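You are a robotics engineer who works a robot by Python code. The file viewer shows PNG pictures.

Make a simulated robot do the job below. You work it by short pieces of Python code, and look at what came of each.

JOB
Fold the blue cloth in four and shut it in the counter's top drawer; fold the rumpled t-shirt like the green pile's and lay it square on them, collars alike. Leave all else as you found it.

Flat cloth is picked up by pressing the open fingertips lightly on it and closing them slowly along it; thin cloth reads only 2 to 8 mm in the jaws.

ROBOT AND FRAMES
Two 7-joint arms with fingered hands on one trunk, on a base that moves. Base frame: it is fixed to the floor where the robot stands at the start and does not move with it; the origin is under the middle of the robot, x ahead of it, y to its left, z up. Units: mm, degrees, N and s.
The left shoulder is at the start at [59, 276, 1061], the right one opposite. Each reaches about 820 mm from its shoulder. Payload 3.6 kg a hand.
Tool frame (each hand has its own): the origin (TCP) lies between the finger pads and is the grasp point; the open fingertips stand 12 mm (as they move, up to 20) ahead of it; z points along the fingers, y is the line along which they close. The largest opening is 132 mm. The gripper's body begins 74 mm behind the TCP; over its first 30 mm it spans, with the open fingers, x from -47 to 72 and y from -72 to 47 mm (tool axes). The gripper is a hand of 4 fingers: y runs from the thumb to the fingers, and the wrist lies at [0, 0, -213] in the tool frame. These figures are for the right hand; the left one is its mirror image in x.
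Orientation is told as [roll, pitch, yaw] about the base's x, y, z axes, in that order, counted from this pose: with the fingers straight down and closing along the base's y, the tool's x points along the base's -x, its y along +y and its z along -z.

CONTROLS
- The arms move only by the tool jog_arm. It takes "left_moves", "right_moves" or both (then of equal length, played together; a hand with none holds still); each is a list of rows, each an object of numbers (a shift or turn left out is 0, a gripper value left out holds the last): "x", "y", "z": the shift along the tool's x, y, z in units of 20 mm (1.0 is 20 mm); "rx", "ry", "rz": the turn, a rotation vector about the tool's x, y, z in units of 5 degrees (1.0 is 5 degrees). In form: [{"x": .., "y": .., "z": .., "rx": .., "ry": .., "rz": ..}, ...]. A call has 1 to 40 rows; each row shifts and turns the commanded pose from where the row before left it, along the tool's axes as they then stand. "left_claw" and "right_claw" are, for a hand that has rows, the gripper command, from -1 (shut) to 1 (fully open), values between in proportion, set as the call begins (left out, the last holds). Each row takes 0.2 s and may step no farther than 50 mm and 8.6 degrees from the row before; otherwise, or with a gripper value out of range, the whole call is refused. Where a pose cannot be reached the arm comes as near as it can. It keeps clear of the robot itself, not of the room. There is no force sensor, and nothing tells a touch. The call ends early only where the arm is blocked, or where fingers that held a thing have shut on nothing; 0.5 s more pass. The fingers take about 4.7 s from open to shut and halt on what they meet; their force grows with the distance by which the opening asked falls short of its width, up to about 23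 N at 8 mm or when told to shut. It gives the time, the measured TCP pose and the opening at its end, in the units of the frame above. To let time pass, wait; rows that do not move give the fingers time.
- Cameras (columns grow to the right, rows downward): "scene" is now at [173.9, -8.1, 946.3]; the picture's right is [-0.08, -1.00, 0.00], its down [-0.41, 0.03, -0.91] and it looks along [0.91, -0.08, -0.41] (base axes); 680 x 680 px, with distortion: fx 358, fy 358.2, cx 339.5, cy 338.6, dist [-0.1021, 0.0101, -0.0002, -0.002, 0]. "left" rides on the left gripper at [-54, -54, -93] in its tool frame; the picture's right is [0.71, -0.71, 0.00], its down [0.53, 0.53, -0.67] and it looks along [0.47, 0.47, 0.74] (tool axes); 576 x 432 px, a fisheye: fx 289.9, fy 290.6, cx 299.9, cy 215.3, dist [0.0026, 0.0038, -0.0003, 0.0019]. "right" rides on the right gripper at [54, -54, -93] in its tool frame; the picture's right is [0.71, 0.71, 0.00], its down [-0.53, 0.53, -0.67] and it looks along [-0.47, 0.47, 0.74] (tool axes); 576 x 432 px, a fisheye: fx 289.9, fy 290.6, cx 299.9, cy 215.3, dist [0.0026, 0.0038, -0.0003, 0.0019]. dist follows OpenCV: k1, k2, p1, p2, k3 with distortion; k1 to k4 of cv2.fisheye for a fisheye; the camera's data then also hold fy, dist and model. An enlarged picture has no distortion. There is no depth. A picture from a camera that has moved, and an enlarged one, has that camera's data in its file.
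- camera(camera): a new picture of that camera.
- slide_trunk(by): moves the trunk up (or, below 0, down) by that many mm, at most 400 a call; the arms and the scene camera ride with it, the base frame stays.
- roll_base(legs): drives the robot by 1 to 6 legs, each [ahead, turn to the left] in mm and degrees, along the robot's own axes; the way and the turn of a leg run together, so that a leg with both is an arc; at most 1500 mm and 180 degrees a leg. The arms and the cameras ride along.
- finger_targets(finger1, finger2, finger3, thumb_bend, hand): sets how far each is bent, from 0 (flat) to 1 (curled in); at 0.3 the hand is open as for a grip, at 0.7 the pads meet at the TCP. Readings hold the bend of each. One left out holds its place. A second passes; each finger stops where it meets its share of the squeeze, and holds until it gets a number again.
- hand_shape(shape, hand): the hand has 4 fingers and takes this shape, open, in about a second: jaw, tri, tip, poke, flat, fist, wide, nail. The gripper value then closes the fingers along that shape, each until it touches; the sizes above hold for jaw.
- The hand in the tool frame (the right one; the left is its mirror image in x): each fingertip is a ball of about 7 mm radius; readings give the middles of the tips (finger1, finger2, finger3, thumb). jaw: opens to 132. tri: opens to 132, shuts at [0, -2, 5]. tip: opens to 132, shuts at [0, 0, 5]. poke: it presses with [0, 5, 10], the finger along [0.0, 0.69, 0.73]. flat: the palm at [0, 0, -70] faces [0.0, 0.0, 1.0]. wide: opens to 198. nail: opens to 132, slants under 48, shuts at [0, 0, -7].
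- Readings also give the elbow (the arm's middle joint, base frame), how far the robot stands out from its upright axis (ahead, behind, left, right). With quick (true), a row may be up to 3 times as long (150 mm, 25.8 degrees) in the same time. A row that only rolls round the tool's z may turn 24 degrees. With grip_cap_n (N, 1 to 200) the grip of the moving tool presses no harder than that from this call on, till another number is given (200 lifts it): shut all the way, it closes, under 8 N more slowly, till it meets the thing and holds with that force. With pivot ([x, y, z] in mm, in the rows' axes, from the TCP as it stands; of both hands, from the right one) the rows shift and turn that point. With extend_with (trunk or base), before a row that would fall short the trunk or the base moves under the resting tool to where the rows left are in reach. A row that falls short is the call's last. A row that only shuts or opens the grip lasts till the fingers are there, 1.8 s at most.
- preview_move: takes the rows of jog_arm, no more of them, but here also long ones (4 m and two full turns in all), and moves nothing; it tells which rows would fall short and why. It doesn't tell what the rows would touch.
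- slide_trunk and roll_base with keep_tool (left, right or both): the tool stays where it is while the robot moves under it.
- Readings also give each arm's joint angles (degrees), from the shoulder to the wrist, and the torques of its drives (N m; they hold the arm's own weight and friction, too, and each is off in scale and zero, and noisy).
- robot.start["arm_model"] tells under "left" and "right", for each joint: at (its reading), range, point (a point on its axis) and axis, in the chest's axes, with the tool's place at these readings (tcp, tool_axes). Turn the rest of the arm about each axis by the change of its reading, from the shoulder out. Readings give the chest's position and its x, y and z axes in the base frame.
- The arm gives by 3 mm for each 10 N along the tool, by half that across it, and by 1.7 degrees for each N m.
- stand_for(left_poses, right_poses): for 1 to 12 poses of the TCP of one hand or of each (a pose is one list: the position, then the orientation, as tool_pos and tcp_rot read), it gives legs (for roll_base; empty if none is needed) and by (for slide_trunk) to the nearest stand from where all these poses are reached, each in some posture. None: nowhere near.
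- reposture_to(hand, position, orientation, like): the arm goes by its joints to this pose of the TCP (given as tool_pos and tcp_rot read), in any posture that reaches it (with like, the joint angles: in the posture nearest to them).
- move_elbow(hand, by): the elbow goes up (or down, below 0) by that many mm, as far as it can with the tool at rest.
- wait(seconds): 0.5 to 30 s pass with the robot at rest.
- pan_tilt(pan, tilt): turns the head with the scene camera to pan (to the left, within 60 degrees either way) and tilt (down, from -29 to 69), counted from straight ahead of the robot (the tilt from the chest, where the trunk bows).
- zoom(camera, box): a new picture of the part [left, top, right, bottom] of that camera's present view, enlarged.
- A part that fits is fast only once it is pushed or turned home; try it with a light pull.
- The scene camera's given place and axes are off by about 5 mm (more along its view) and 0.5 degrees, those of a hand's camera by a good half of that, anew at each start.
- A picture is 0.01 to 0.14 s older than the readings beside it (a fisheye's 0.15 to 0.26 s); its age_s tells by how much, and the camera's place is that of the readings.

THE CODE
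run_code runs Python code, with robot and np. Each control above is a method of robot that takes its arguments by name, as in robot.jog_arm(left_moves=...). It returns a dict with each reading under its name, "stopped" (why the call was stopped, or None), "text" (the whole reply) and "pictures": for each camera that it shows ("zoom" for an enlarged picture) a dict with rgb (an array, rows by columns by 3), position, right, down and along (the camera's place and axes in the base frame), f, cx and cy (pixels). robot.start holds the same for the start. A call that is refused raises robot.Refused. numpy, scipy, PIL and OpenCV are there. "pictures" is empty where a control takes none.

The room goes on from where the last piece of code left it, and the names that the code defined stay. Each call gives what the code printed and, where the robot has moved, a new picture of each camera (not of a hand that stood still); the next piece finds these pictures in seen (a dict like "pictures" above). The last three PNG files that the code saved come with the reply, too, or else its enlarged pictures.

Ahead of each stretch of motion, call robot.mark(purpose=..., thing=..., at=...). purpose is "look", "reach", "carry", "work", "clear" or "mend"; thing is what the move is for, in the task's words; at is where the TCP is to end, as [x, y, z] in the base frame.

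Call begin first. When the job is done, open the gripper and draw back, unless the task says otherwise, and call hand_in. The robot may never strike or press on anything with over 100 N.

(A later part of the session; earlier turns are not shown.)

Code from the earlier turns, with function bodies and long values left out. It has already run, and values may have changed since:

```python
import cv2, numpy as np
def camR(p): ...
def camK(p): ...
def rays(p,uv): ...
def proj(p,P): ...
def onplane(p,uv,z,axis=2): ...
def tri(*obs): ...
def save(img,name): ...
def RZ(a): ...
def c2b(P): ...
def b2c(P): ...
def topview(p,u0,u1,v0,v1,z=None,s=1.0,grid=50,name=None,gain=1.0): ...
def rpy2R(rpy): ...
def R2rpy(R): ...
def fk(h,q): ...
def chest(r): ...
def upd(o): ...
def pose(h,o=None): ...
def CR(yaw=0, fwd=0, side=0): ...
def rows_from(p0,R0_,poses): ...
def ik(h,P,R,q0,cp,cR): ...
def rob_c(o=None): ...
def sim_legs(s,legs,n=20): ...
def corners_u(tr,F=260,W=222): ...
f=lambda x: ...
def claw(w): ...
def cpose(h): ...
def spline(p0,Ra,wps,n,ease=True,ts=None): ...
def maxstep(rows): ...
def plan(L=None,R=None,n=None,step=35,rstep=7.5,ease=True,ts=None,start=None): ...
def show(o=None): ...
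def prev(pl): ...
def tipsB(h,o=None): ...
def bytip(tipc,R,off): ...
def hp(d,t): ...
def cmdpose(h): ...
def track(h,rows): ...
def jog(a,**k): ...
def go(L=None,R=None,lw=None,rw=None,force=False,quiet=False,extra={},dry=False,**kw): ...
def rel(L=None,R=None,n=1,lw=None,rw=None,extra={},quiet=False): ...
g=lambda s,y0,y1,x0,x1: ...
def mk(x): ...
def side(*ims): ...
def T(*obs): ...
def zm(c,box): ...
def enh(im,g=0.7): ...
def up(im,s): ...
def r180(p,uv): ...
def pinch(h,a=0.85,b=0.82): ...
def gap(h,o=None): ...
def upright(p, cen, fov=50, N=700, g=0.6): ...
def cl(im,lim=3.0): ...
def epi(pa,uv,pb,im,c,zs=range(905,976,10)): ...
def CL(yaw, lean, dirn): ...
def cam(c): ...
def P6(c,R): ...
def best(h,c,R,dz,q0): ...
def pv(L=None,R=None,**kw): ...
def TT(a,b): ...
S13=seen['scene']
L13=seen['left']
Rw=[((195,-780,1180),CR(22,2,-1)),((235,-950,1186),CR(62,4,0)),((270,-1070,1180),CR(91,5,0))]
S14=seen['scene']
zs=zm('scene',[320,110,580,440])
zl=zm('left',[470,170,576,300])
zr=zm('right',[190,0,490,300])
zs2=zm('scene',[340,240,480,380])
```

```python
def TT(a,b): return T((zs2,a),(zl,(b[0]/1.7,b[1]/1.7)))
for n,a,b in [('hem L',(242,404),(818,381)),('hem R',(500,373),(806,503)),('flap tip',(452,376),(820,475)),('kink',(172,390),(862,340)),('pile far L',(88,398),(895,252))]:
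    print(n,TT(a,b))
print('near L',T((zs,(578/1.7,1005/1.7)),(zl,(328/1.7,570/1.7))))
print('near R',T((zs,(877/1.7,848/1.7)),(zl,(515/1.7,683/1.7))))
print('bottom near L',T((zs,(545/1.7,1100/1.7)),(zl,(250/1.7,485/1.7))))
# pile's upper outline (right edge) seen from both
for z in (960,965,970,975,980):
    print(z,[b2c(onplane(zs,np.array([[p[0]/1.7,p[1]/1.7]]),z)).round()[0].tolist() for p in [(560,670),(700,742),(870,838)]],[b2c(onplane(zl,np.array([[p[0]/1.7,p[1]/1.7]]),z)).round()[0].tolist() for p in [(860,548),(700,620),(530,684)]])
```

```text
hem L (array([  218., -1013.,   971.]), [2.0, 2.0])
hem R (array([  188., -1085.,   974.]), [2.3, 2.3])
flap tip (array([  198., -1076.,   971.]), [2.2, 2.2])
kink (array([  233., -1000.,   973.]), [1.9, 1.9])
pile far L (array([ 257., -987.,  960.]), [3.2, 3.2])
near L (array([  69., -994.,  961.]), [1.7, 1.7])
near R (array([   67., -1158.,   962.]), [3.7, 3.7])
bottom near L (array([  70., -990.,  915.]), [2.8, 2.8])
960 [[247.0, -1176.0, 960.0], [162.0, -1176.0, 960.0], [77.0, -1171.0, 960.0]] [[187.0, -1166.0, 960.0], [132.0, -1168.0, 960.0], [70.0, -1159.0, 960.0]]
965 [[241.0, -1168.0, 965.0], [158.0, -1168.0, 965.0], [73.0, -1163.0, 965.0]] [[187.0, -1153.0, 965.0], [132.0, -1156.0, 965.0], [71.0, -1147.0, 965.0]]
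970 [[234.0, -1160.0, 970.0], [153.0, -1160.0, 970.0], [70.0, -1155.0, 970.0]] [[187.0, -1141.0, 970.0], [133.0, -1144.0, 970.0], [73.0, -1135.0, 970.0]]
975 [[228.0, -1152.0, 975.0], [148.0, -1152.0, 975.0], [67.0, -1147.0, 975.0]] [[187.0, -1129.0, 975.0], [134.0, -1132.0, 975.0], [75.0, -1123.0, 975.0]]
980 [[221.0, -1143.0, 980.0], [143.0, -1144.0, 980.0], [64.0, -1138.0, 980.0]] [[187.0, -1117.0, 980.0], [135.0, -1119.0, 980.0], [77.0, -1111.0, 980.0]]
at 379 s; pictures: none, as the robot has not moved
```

```python
robot.mark(purpose='mend',thing='folded t-shirt: lift the trailing hem off the pile',at=c2b([295,-1071,1205]).round().tolist())
o=go(R=[((272,-1070,1202),CR(91,5,0)),((296,-1071,1206),CR(91,5,0))],n=8); print(gap('right'))
zs=zm('scene',[320,80,580,410]); save(up(enh(zs['rgb'],0.5),1.6),'a.png')
zs2=zm('scene',[330,210,470,350]); save(up(enh(zs2['rgb'],0.5),1.4),'b.png')
zl=zm('left',[470,170,576,300]); save(up(enh(zl['rgb'],0.8),1.4),'c.png')
```

```text
8 rows
left c [ 119.8 -400.6 1199. ] rpy [-0.1 -0.2 75. ] tip w 39.4 q [68.1, 73.6, -51.1, 123.0, -81.7, 98.0, 49.6] 
    tips [[-96.1, 0.2, -9.8], [-0.3, 27.0, 4.9], [95.8, 0.2, -9.8], [1.2, -26.8, 5.0]] bend [0.05, 0.58, 0.05, 0.58] tq [10.57, 5.12, 5.37, -1.3, -0.02, -0.06, -0.12]
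right c [  296.8 -1071.   1203.7] rpy [-4.8 -0.1 91.2] fingers w 82.6 q [72.8, 64.0, -54.8, 77.7, 86.7, -96.7, -152.7] 
    tips [[97.2, 0.1, -11.2], [0.5, 15.5, 4.2], [-97.9, -0.3, -10.7], [-0.5, -0.7, 0.2]] bend [0.05, 0.65, 0.0, 0.72] tq [16.44, 5.16, 6.18, 0.15, 0.14, 0.26, -0.22]
stopped None clock 381.4 chest [-249.9 -688.5 1335.4] robot [-249.1 -686.8    0.3]
(16.7, [0.0, 7.4, 2.2])
at 383 s; pictures: scene, right, a.png, b.png, c.png
```

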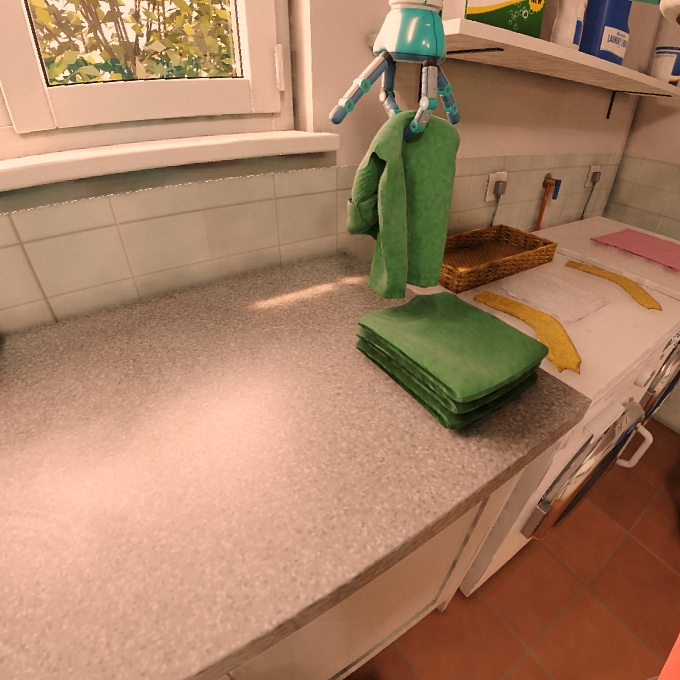

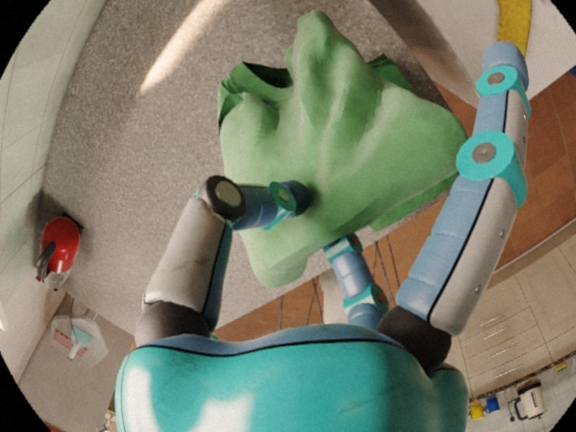

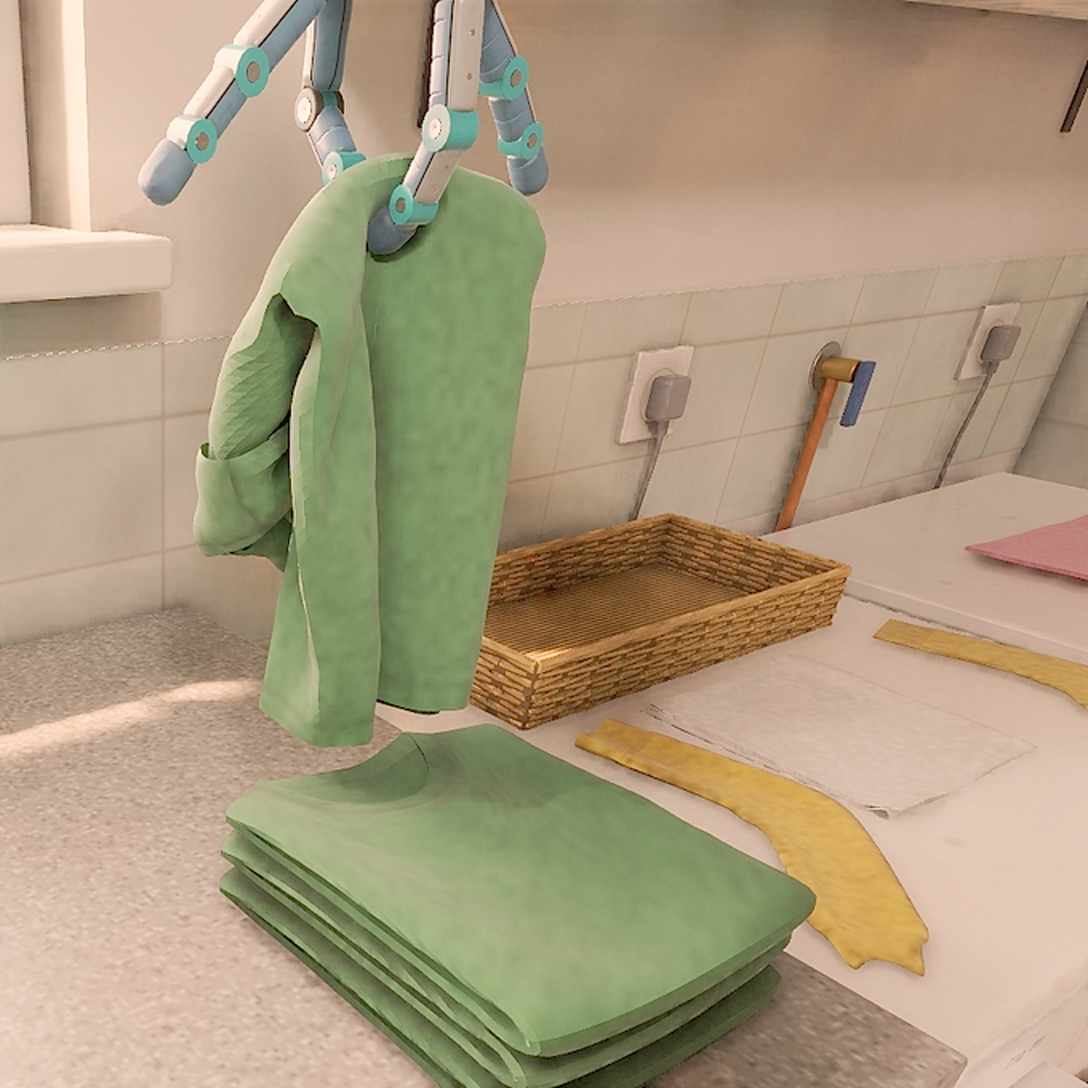

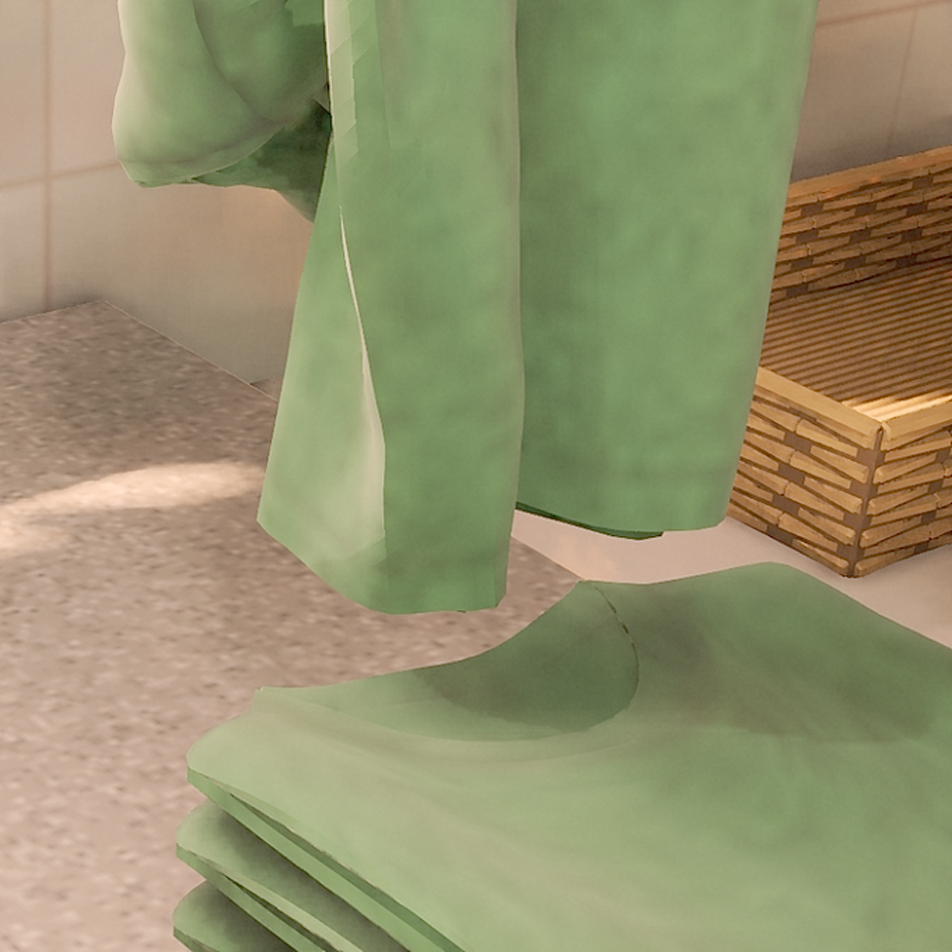

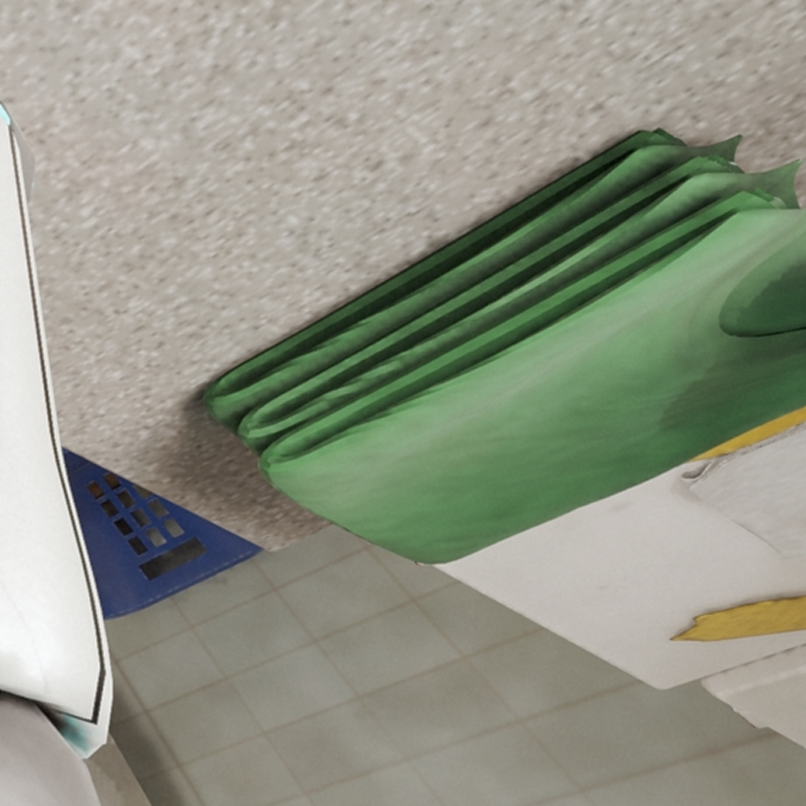

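```python
for z in (985,995,1005):
    print(z,[b2c(onplane(zs2,np.array([[p[0]/1.4,p[1]/1.4]]),z)).round()[0].tolist() for p in [(258,520),(385,610),(500,605),(515,507),(650,532),(725,522)]])
# compare with the side view taken while it hung before the turn
for z in (955,965,975):
    print('before',z,[b2c(onplane(S13,np.array([p],float),z)).round()[0].tolist() for p in [(312,441),(338,414),(366,419),(380,404)]],[b2c(onplane(L13,np.array([p],float),z)).round()[0].tolist() for p in [(464,104),(458,112),(463,136)]])
```

```text
985 [[311.0, -1042.0, 985.0], [259.0, -1040.0, 985.0], [248.0, -1063.0, 985.0], [284.0, -1099.0, 985.0], [257.0, -1116.0, 985.0], [252.0, -1135.0, 985.0]]
995 [[294.0, -1030.0, 995.0], [244.0, -1027.0, 995.0], [233.0, -1049.0, 995.0], [269.0, -1084.0, 995.0], [243.0, -1101.0, 995.0], [238.0, -1119.0, 995.0]]
1005 [[277.0, -1017.0, 1005.0], [230.0, -1015.0, 1005.0], [219.0, -1036.0, 1005.0], [253.0, -1069.0, 1005.0], [228.0, -1085.0, 1005.0], [223.0, -1102.0, 1005.0]]
before 955 [[114.0, -610.0, 955.0], [150.0, -628.0, 955.0], [149.0, -656.0, 955.0], [171.0, -667.0, 955.0]] [[202.0, -601.0, 955.0], [188.0, -602.0, 955.0], [168.0, -635.0, 955.0]]
before 965 [[106.0, -613.0, 965.0], [142.0, -629.0, 965.0], [140.0, -656.0, 965.0], [161.0, -668.0, 965.0]] [[202.0, -594.0, 965.0], [188.0, -595.0, 965.0], [168.0, -627.0, 965.0]]
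before 975 [[99.0, -615.0, 975.0], [133.0, -631.0, 975.0], [131.0, -657.0, 975.0], [152.0, -668.0, 975.0]] [[201.0, -587.0, 975.0], [188.0, -588.0, 975.0], [169.0, -619.0, 975.0]]
at 383 s; pictures: none, as the robot has not moved
```

```python
robot.mark(purpose='carry',thing='folded t-shirt: lay it on the green pile',at=c2b([82,-1070,987]).round().tolist())
Rw=[((322,-1070,1188),CR(91,6,0)),((298,-1070,1150),CR(91,10,0)),((240,-1070,1088),CR(91,20,0)),((175,-1070,1030),CR(91,31,0)),((122,-1070,999),CR(91,38,0))]
print(pv(R=Rw+[((82,-1070,987),CR(91,40,0))],n=22))
o=go(R=Rw,n=20); print(gap('right'))
zs=zm('scene',[330,220,570,460]); save(up(enh(zs['rgb'],0.5),1.6),'a.png')
zl=zm('left',[470,170,576,300]); save(up(enh(zl['rgb'],0.8),1.4),'c.png')
```

```text
['every row is in reach']
20 rows
left c [ 119.8 -400.3 1199.4] rpy [-0.1 -0.2 75. ] tip w 39.4 q [68.6, 73.6, -50.9, 122.8, -81.1, 98.5, 49.5] 
    tips [[-96.1, 0.2, -9.8], [-0.3, 27.0, 4.9], [95.8, 0.2, -9.8], [1.2, -26.8, 5.0]] bend [0.05, 0.58, 0.05, 0.58] tq [10.43, 5.37, 5.23, -1.48, -0.07, -0.09, -0.1]
right c [  121.9 -1069.1   996.8] rpy [-37.8   0.4  90.8] fingers w 82.6 q [19.5, 86.1, -57.4, 134.0, 16.9, -51.8, -99.1] 
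    tips [[97.2, 0.1, -11.2], [0.5, 15.5, 4.2], [-97.9, -0.3, -10.7], [-0.5, -0.7, 0.2]] bend [0.05, 0.65, 0.0, 0.71] tq [6.49, 7.82, 4.47, 1.74, -0.04, 0.23, -0.08]
stopped None clock 387.0 chest [-250.  -688.3 1331.3] robot [-249.1 -686.8    0.3]
(16.7, [0.0, 7.4, 2.2])
at 388 s; pictures: scene, right, a.png, c.png
```

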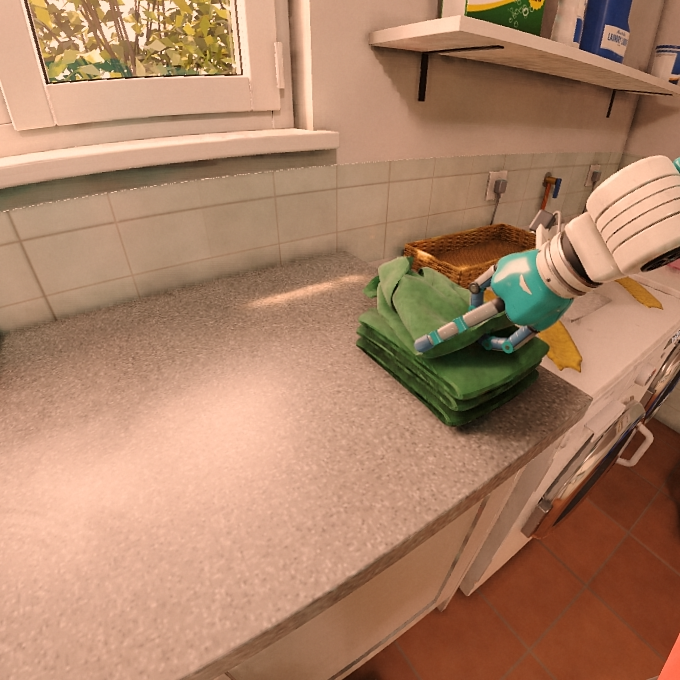

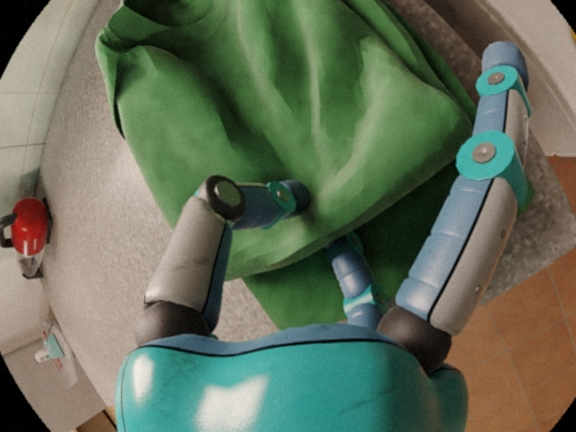

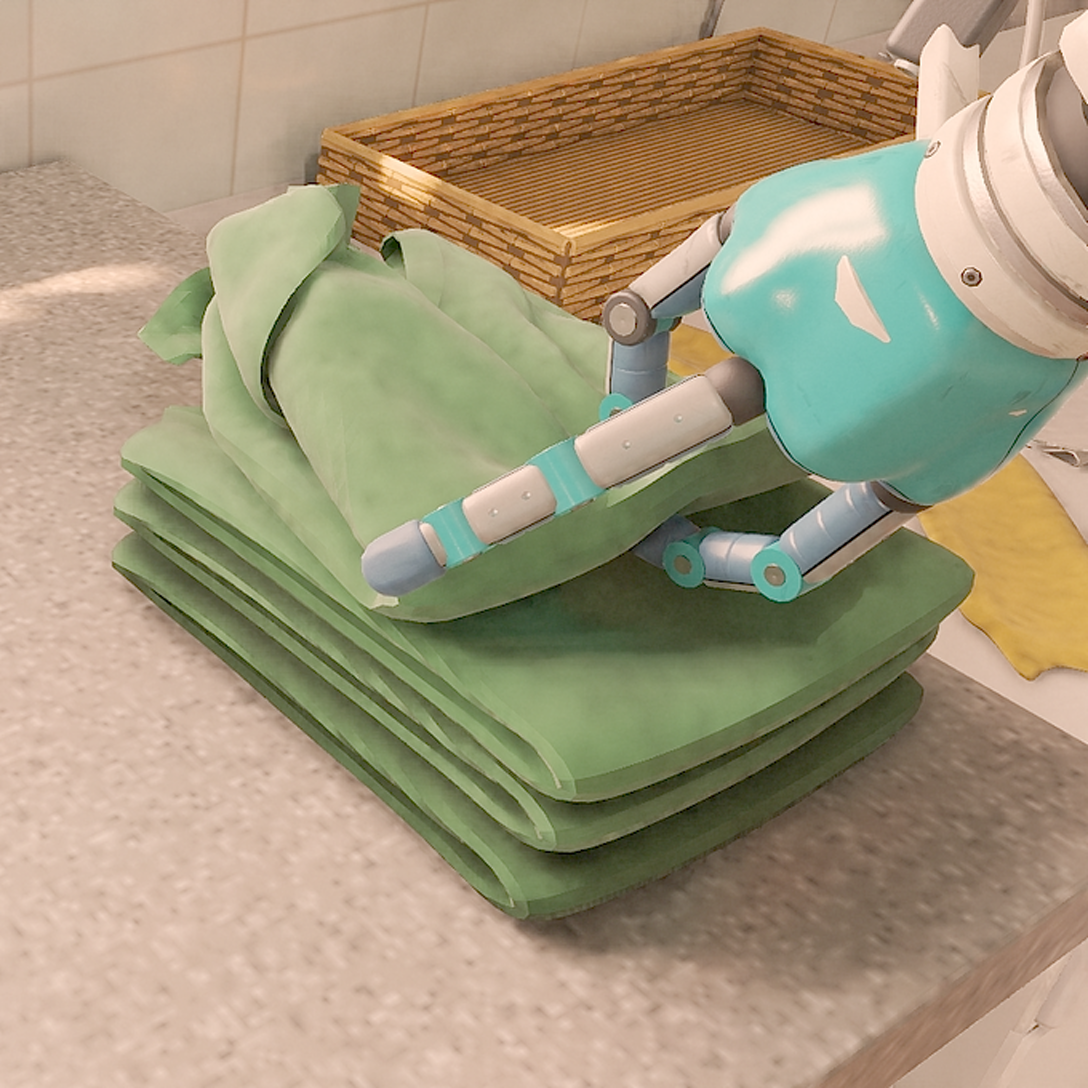

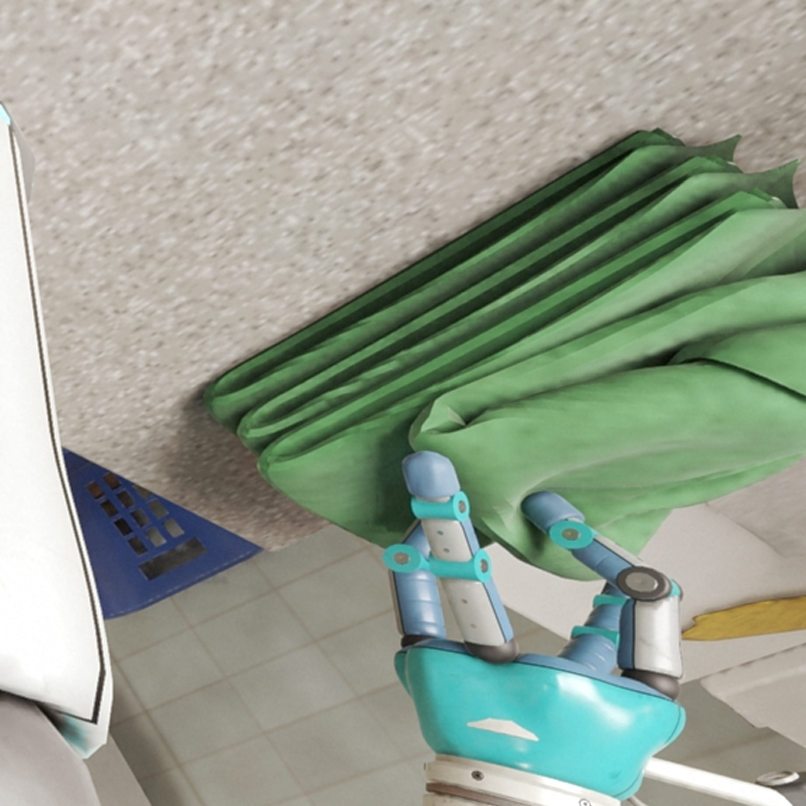

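```python
R15=seen['right']; S15=seen['scene']
a=topview(R15,30,330,-1200,-940,z=990,s=3,grid=25,gain=1.3); b=topview(R15,30,330,-1200,-940,z=963,s=3,grid=25,gain=1.3); save(side(a,b),'a.png')
print('spine L corner',T((zs,(385/1.6,603/1.6)),(zl,(415/1.4,430/1.4))))
```

```text
spine L corner (array([ 127., -980.,  984.]), [2.8, 2.8])
at 388 s; pictures: a.png
```

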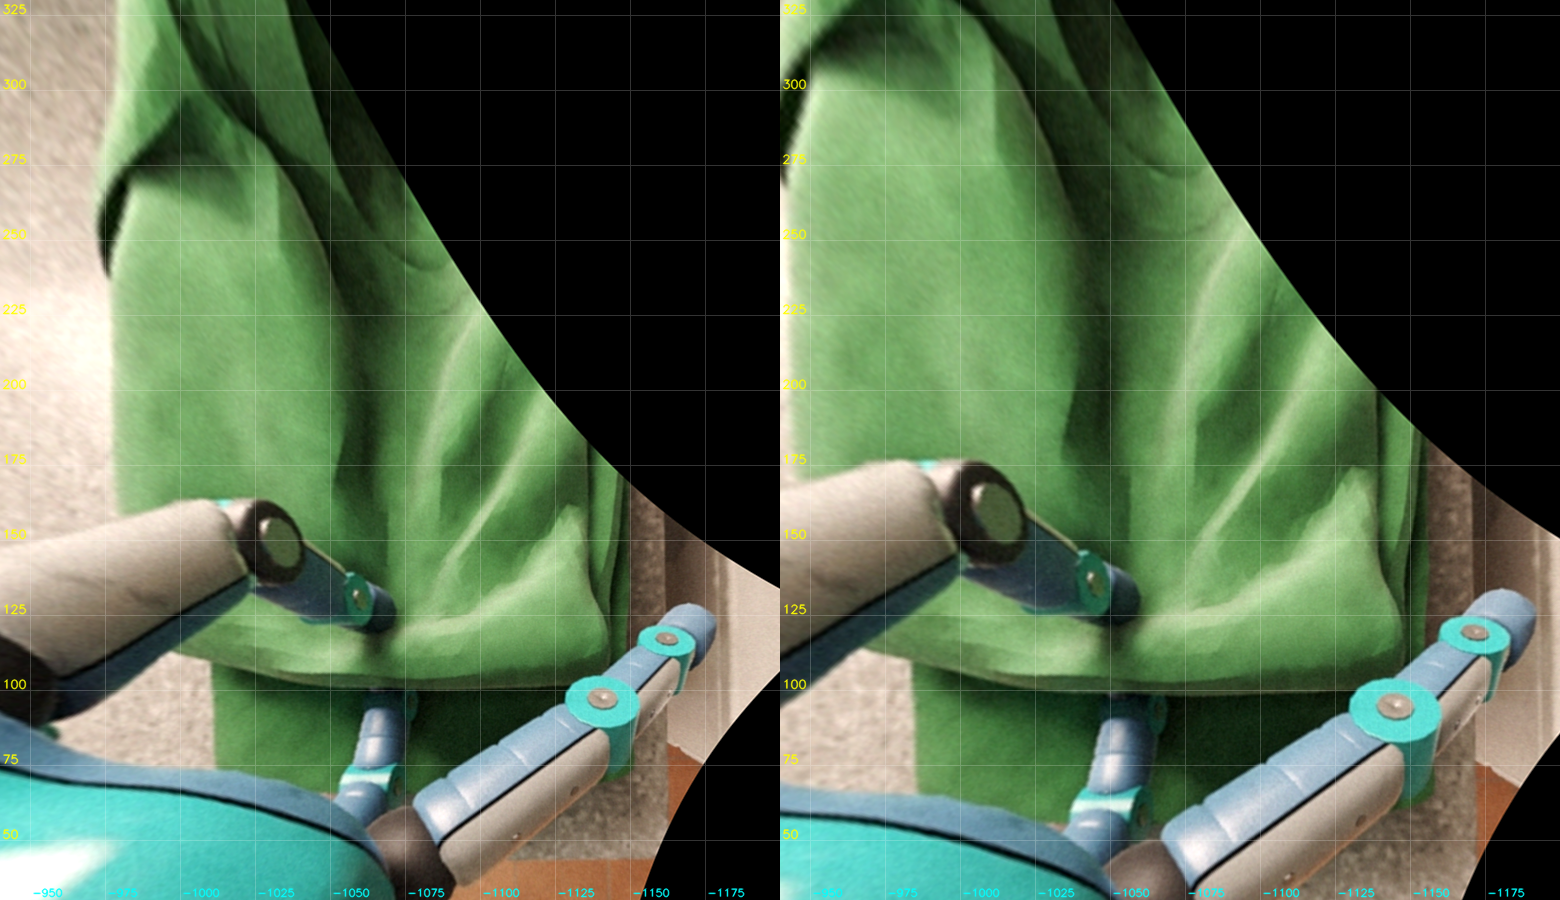

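```python
o=go(R=[((100,-1076,994),CR(95,37,0)),((84,-1078,989),CR(97,36,0))],n=7); print(gap('right'))
R16=cam('right')
zs=zm('scene',[330,220,570,460]); save(up(enh(zs['rgb'],0.5),1.6),'a.png')
zl=zm('left',[470,170,576,300]); save(up(enh(zl['rgb'],0.8),1.4),'c.png')
a=topview(R16,30,330,-1200,-940,z=985,s=3,grid=25,gain=1.3); save(a,'b.png')
```

```text
7 rows
left c [ 119.7 -400.2 1199.4] rpy [-0.1 -0.2 75. ] tip w 39.4 q [68.6, 73.6, -50.9, 122.8, -81.1, 98.5, 49.5] 
    tips [[-96.1, 0.2, -9.8], [-0.3, 27.0, 4.9], [95.8, 0.2, -9.8], [1.2, -26.8, 5.0]] bend [0.05, 0.58, 0.05, 0.58] tq [10.65, 5.1, 5.48, -1.04, -0.04, -0.11, -0.14]
right c [   84.1 -1077.1   988.5] rpy [-36.    3.7  95.7] fingers w 82.6 q [15.1, 90.3, -59.3, 137.5, 11.6, -49.8, -100.4] 
    tips [[97.2, 0.1, -11.2], [0.5, 15.5, 4.2], [-97.9, -0.3, -10.7], [-0.5, -0.7, 0.2]] bend [0.05, 0.65, 0.0, 0.71] tq [3.92, 9.07, 3.19, 1.33, 0.37, 0.28, -0.13]
stopped None clock 393.3 chest [-250.2 -688.3 1331.3] robot [-249.  -686.8    0.3]
(16.7, [0.0, 7.4, 2.2])
at 394 s; pictures: scene, right, a.png, c.png, b.png
```

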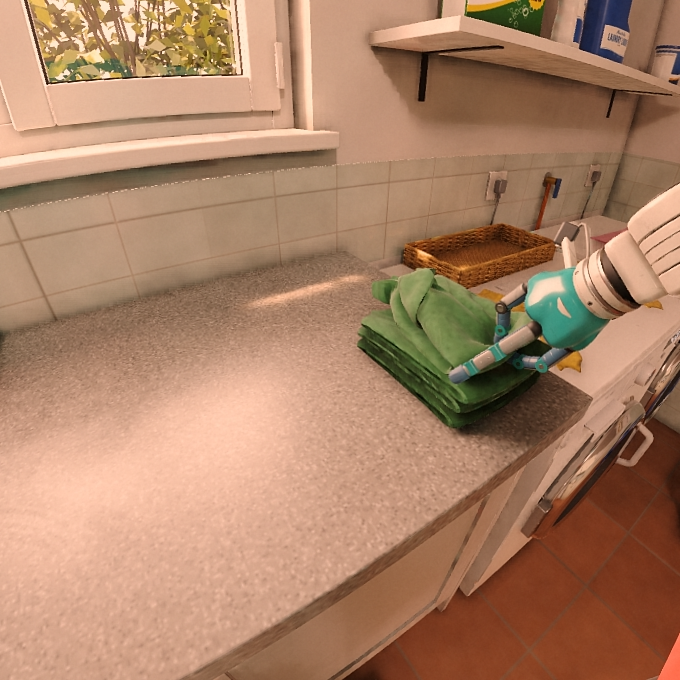

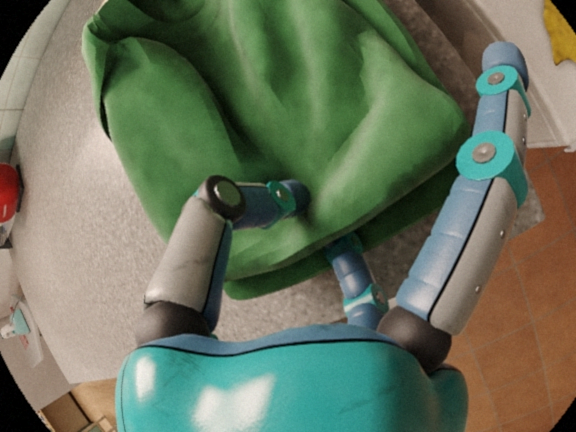

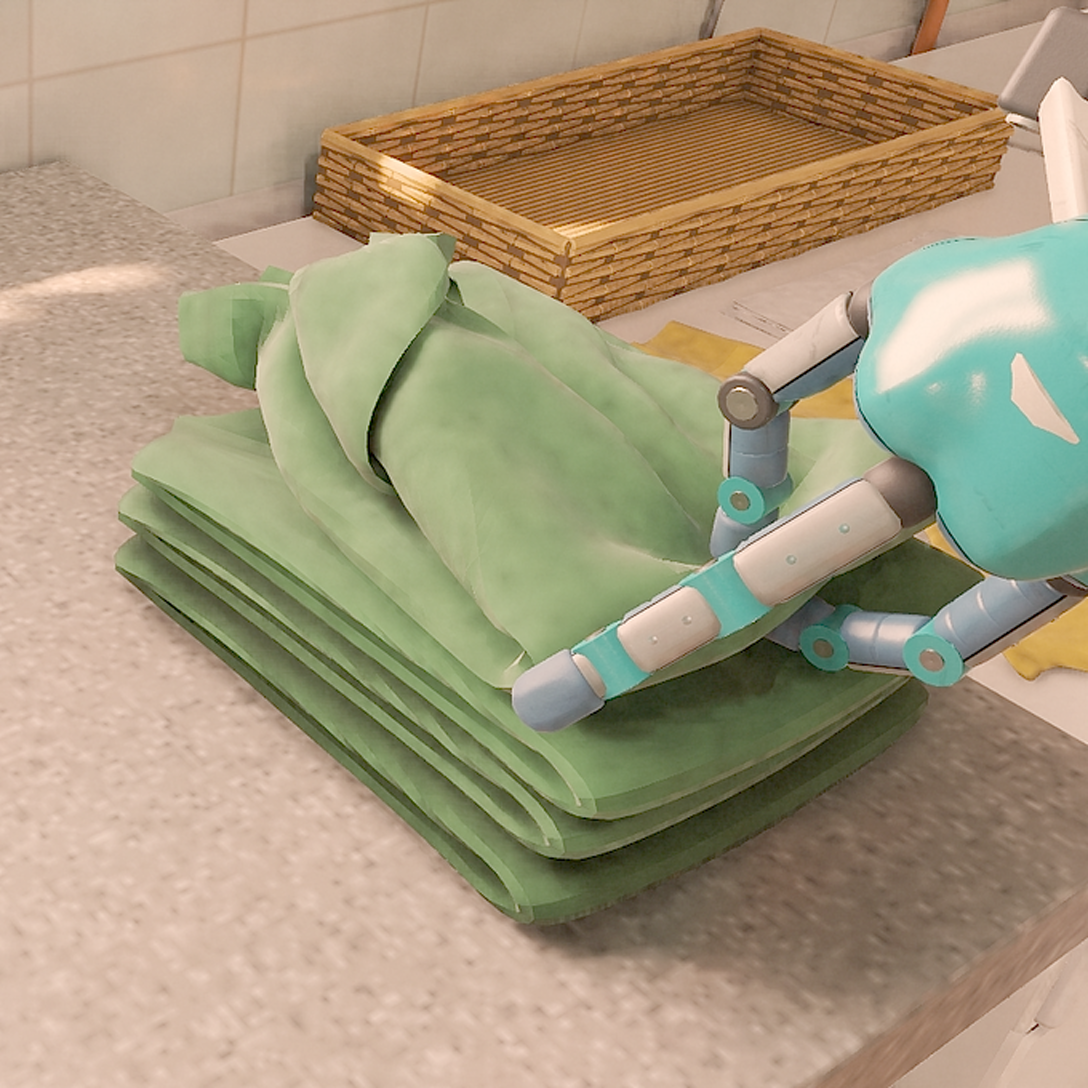

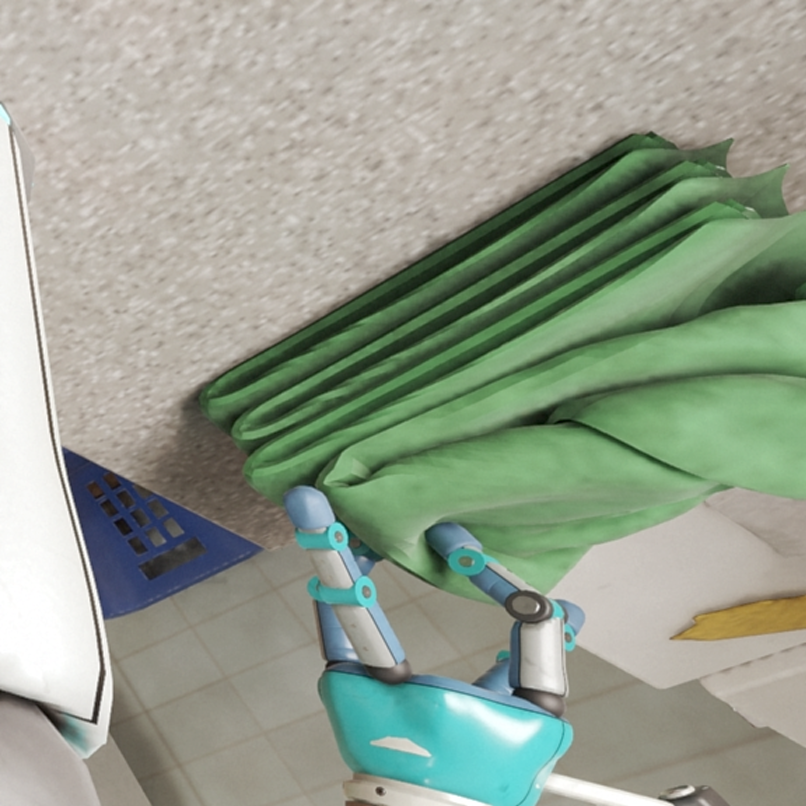

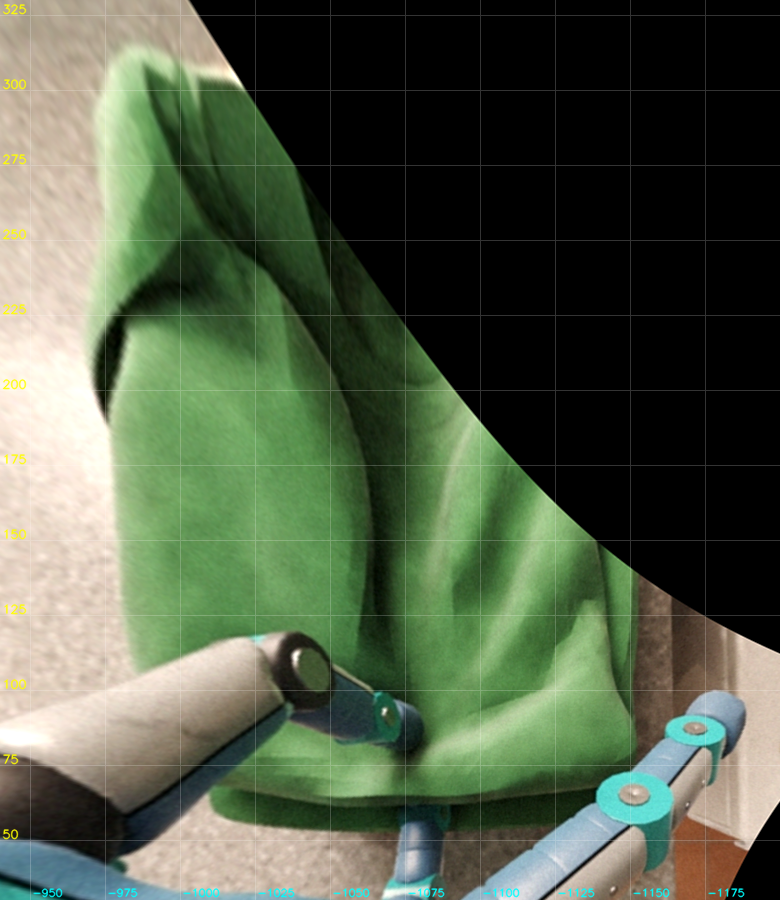

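```python
robot.mark(purpose='clear',thing='folded t-shirt: let go on the pile',at=c2b([150,-1070,1110]).round().tolist())
o=upd(robot.finger_targets(finger2=0.64,thumb_bend=0.47,hand='right')); print(gap('right'),o['right_fingertips'])
Rw=[((68,-1078,994),CR(97,28,0)),((48,-1079,1004),CR(96,18,0)),((48,-1078,1045),CR(94,8,0)),((100,-1072,1095),CR(92,2,0)),((165,-1070,1115),CR(90,0,0))]
print(pv(R=Rw,n=16))
o=go(R=Rw,n=16)
```

```text
(60.7, [0.1, -14.0, 5.8]) [[97.2, 0.1, -11.2], [0.4, 16.4, 5.8], [-97.9, -0.3, -10.7], [-0.2, -44.3, 5.8]]
['every row is in reach']
16 rows
left c [ 119.7 -400.3 1199.4] rpy [-0.1 -0.2 75. ] tip w 39.4 q [68.5, 73.6, -50.9, 122.8, -81.2, 98.4, 49.5] 
    tips [[-96.1, 0.2, -9.8], [-0.3, 27.0, 4.9], [95.8, 0.2, -9.8], [1.2, -26.8, 5.0]] bend [0.05, 0.58, 0.05, 0.58] tq [10.38, 4.58, 4.82, -1.66, -0.02, -0.09, -0.15]
right c [  165.  -1070.4  1112.6] rpy [-0.2 -0.2 90.3] fingers w 92.9 q [56.2, 80.1, -56.1, 110.4, 89.9, -85.9, -137.4] 
    tips [[97.2, 0.1, -11.2], [0.0, 16.5, 6.6], [-97.9, -0.3, -10.7], [0.0, -45.0, 5.6]] bend [0.05, 0.64, 0.0, 0.47] tq [11.78, 6.59, 6.2, 0.11, 0.16, 0.24, -0.07]
stopped None clock 399.0 chest [-250.  -688.2 1331.8] robot [-249.1 -686.8    0.3]
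at 399 s; pictures: scene, right
```

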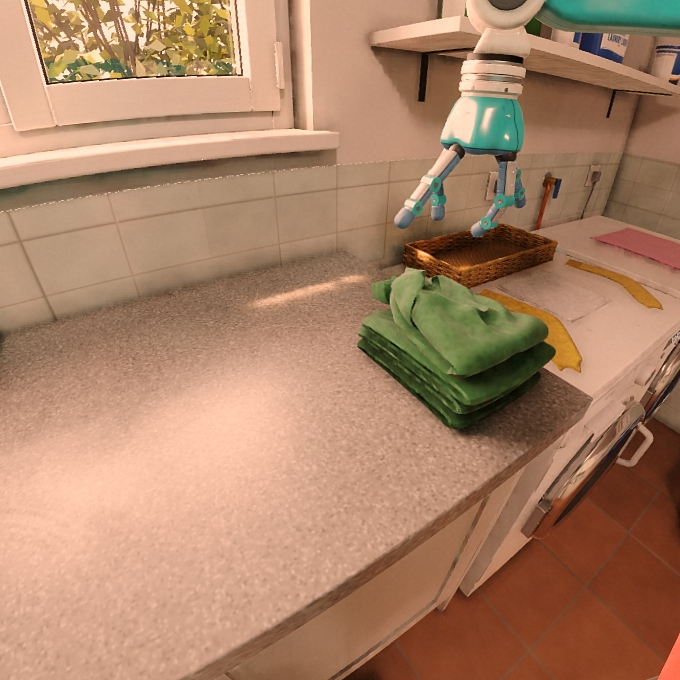

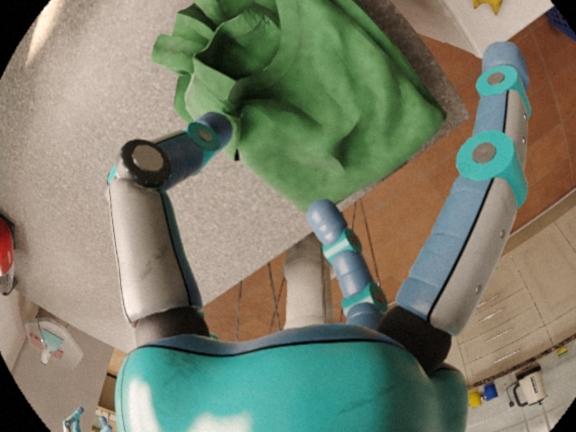

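```python
R17=seen['right']; S17=seen['scene']
zs=zm('scene',[340,230,570,460]); save(up(enh(zs['rgb'],0.5),1.7),'a.png')
zr=zm('right',[130,0,330,200]); save(up(enh(zr['rgb'],0.7),1.9),'b.png')
zl=zm('left',[470,170,576,300])
a=topview(R17,30,330,-1200,-940,z=995,s=3,grid=25,gain=1.3); save(side(a,up(enh(zl['rgb'],0.8),1.56)),'c.png')
```

```text
at 399 s; pictures: a.png, b.png, c.png
```

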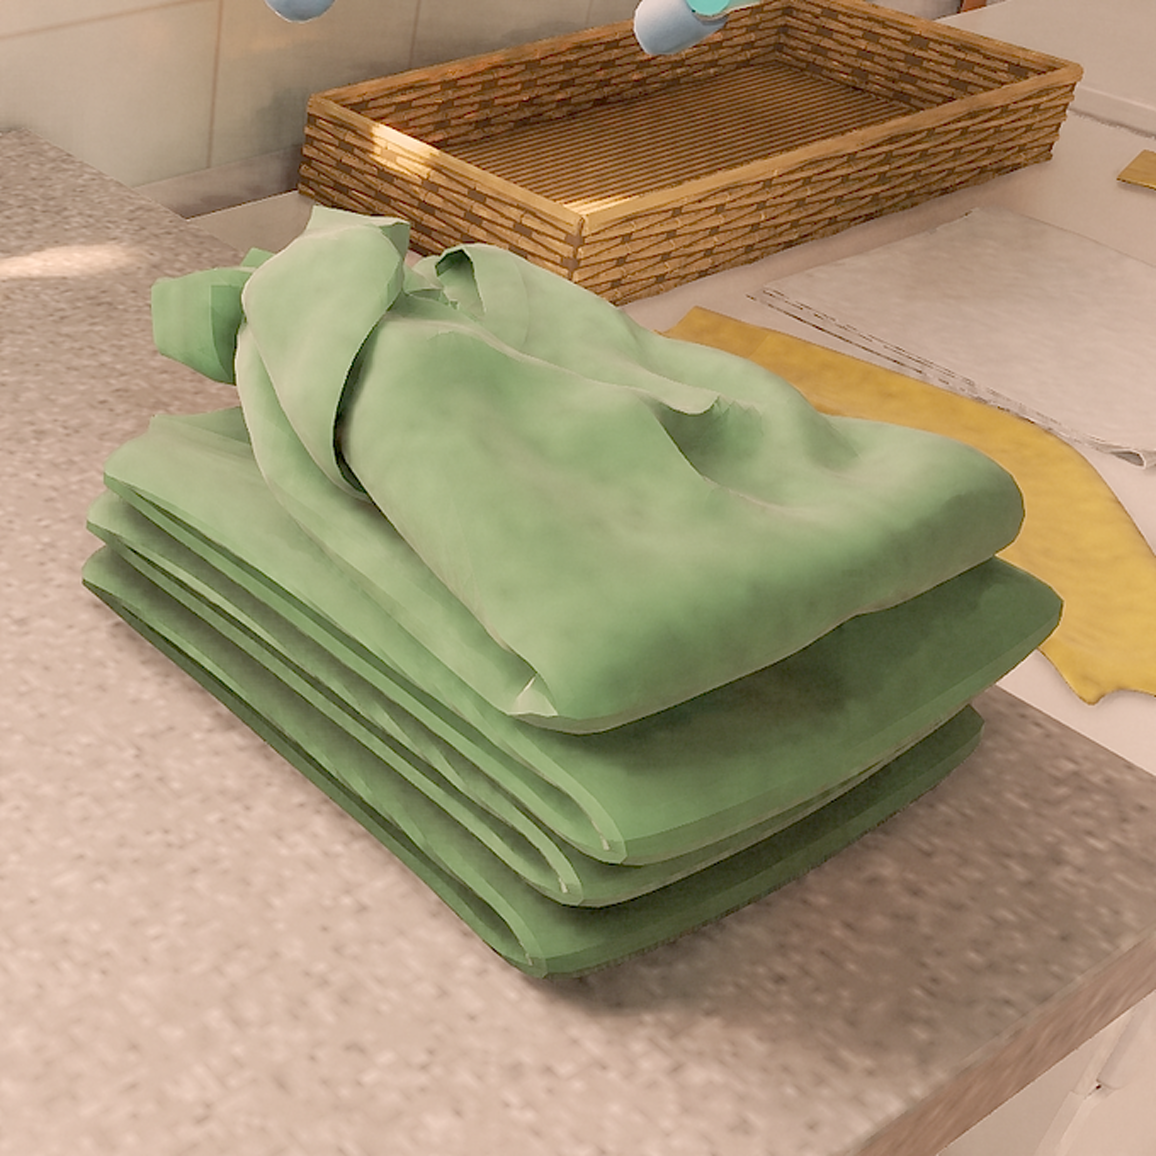

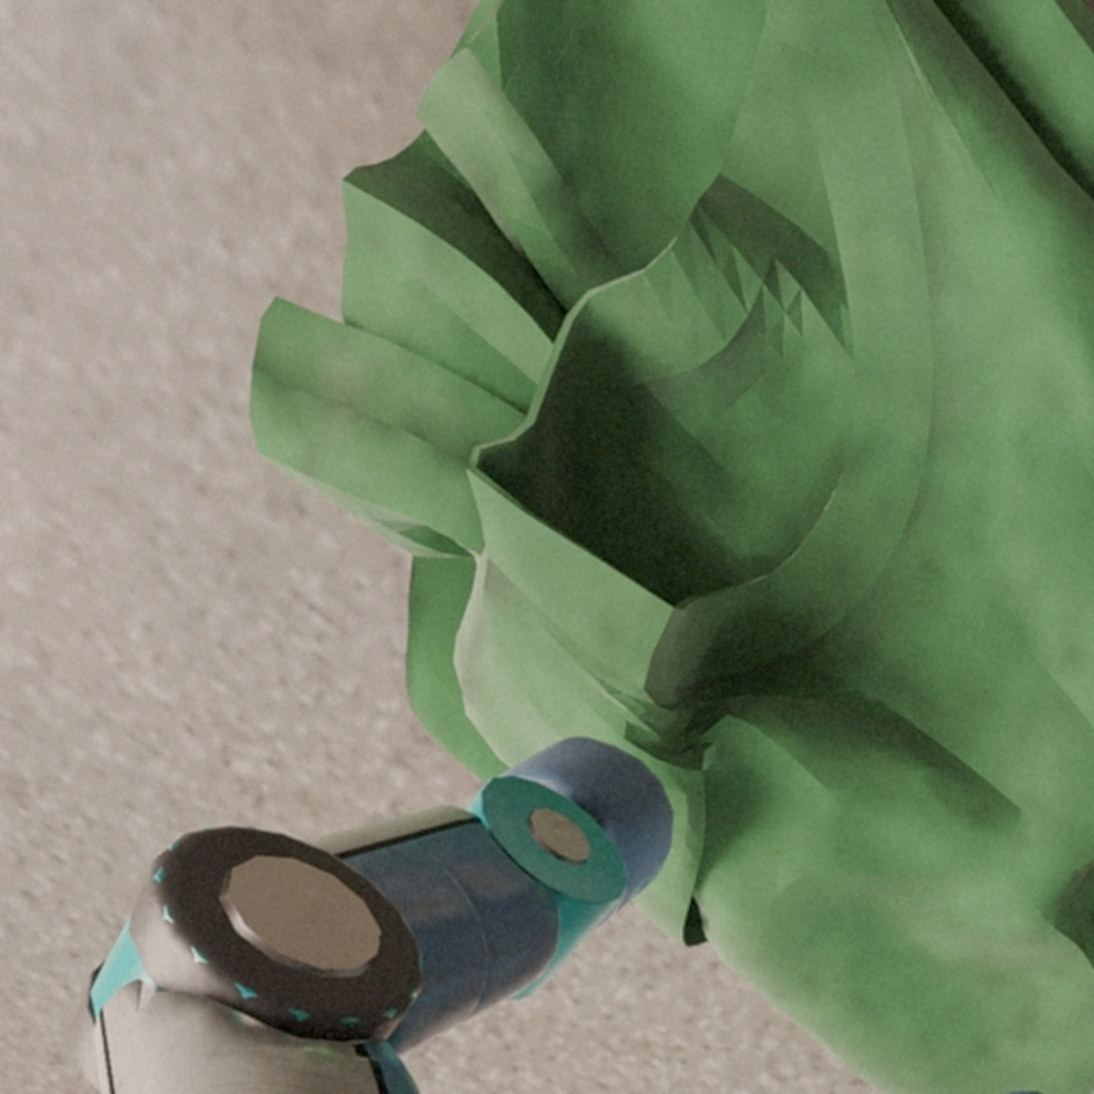

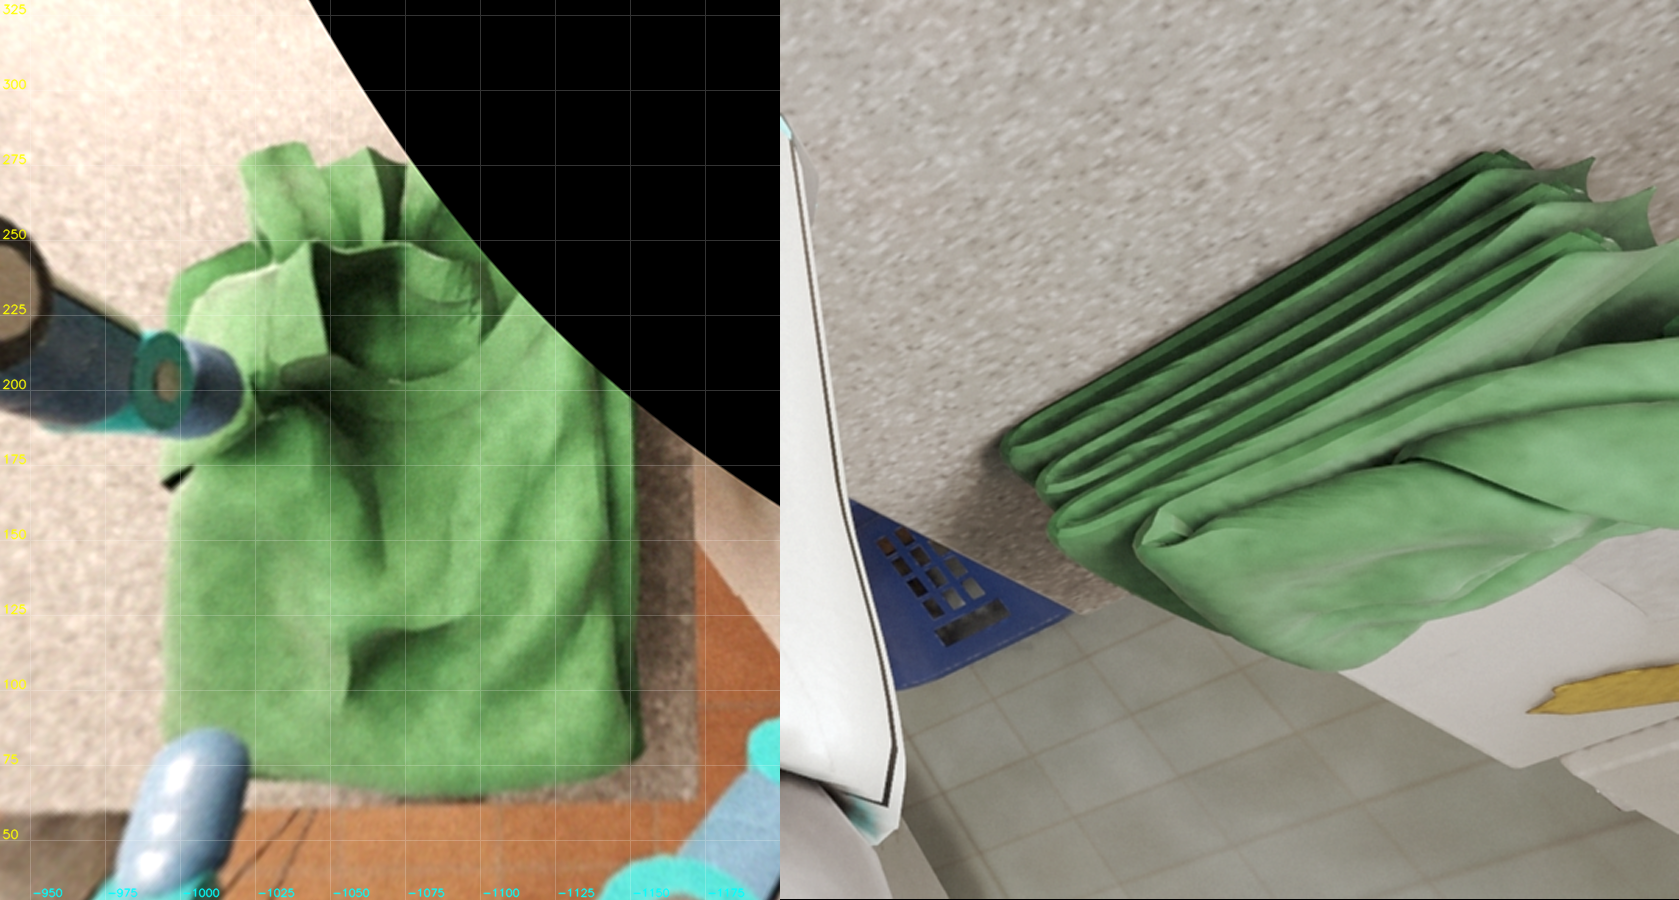

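```python
def TT(a,b): return T((zs,(a[0]/1.7,a[1]/1.7)),(zr,(b[0]/1.9,b[1]/1.9)))
for n,a,b in [('hem a',(155,280),(252,410)),('hem a2',(155,280),(275,297)),('hem b',(155,350),(258,450)),('hem c',(255,248),(345,180)),('hem d',(200,270),(275,297)),('N1',(315,207),(472,460)),('band',(410,222),(672,606)),('pocket',(350,485),(695,940)),('sh',(243,290),(458,660)),('pile fl',(105,465),(408,695)),('pile np',(155,413),(412,558))]:
    print(n,TT(a,b))
z2=zm('scene',[360,255,450,345]); save(up(enh(z2['rgb'],0.5),1.5),'a.png')
```

```text
hem a (array([  278., -1026.,  1002.]), [1.7, 1.7])
hem a2 (array([  287., -1037.,   994.]), [5.3, 5.3])
hem b (array([  274., -1018.,   985.]), [4.5, 4.5])
hem c (array([  278., -1065.,  1004.]), [0.7, 0.7])
hem d (array([  280., -1044.,  1001.]), [0.1, 0.1])
N1 (array([  245., -1057.,  1031.]), [0.9, 0.9])
band (array([  214., -1064.,  1037.]), [0.6, 0.6])
pocket (array([  166., -1000.,   999.]), [3.0, 3.0])
sh (array([  234., -1024.,  1017.]), [1.2, 1.2])
pile fl (array([ 242., -984.,  968.]), [1.1, 1.1])
pile np (array([  254., -1011.,   972.]), [1.4, 1.4])
at 399 s; pictures: a.png
```

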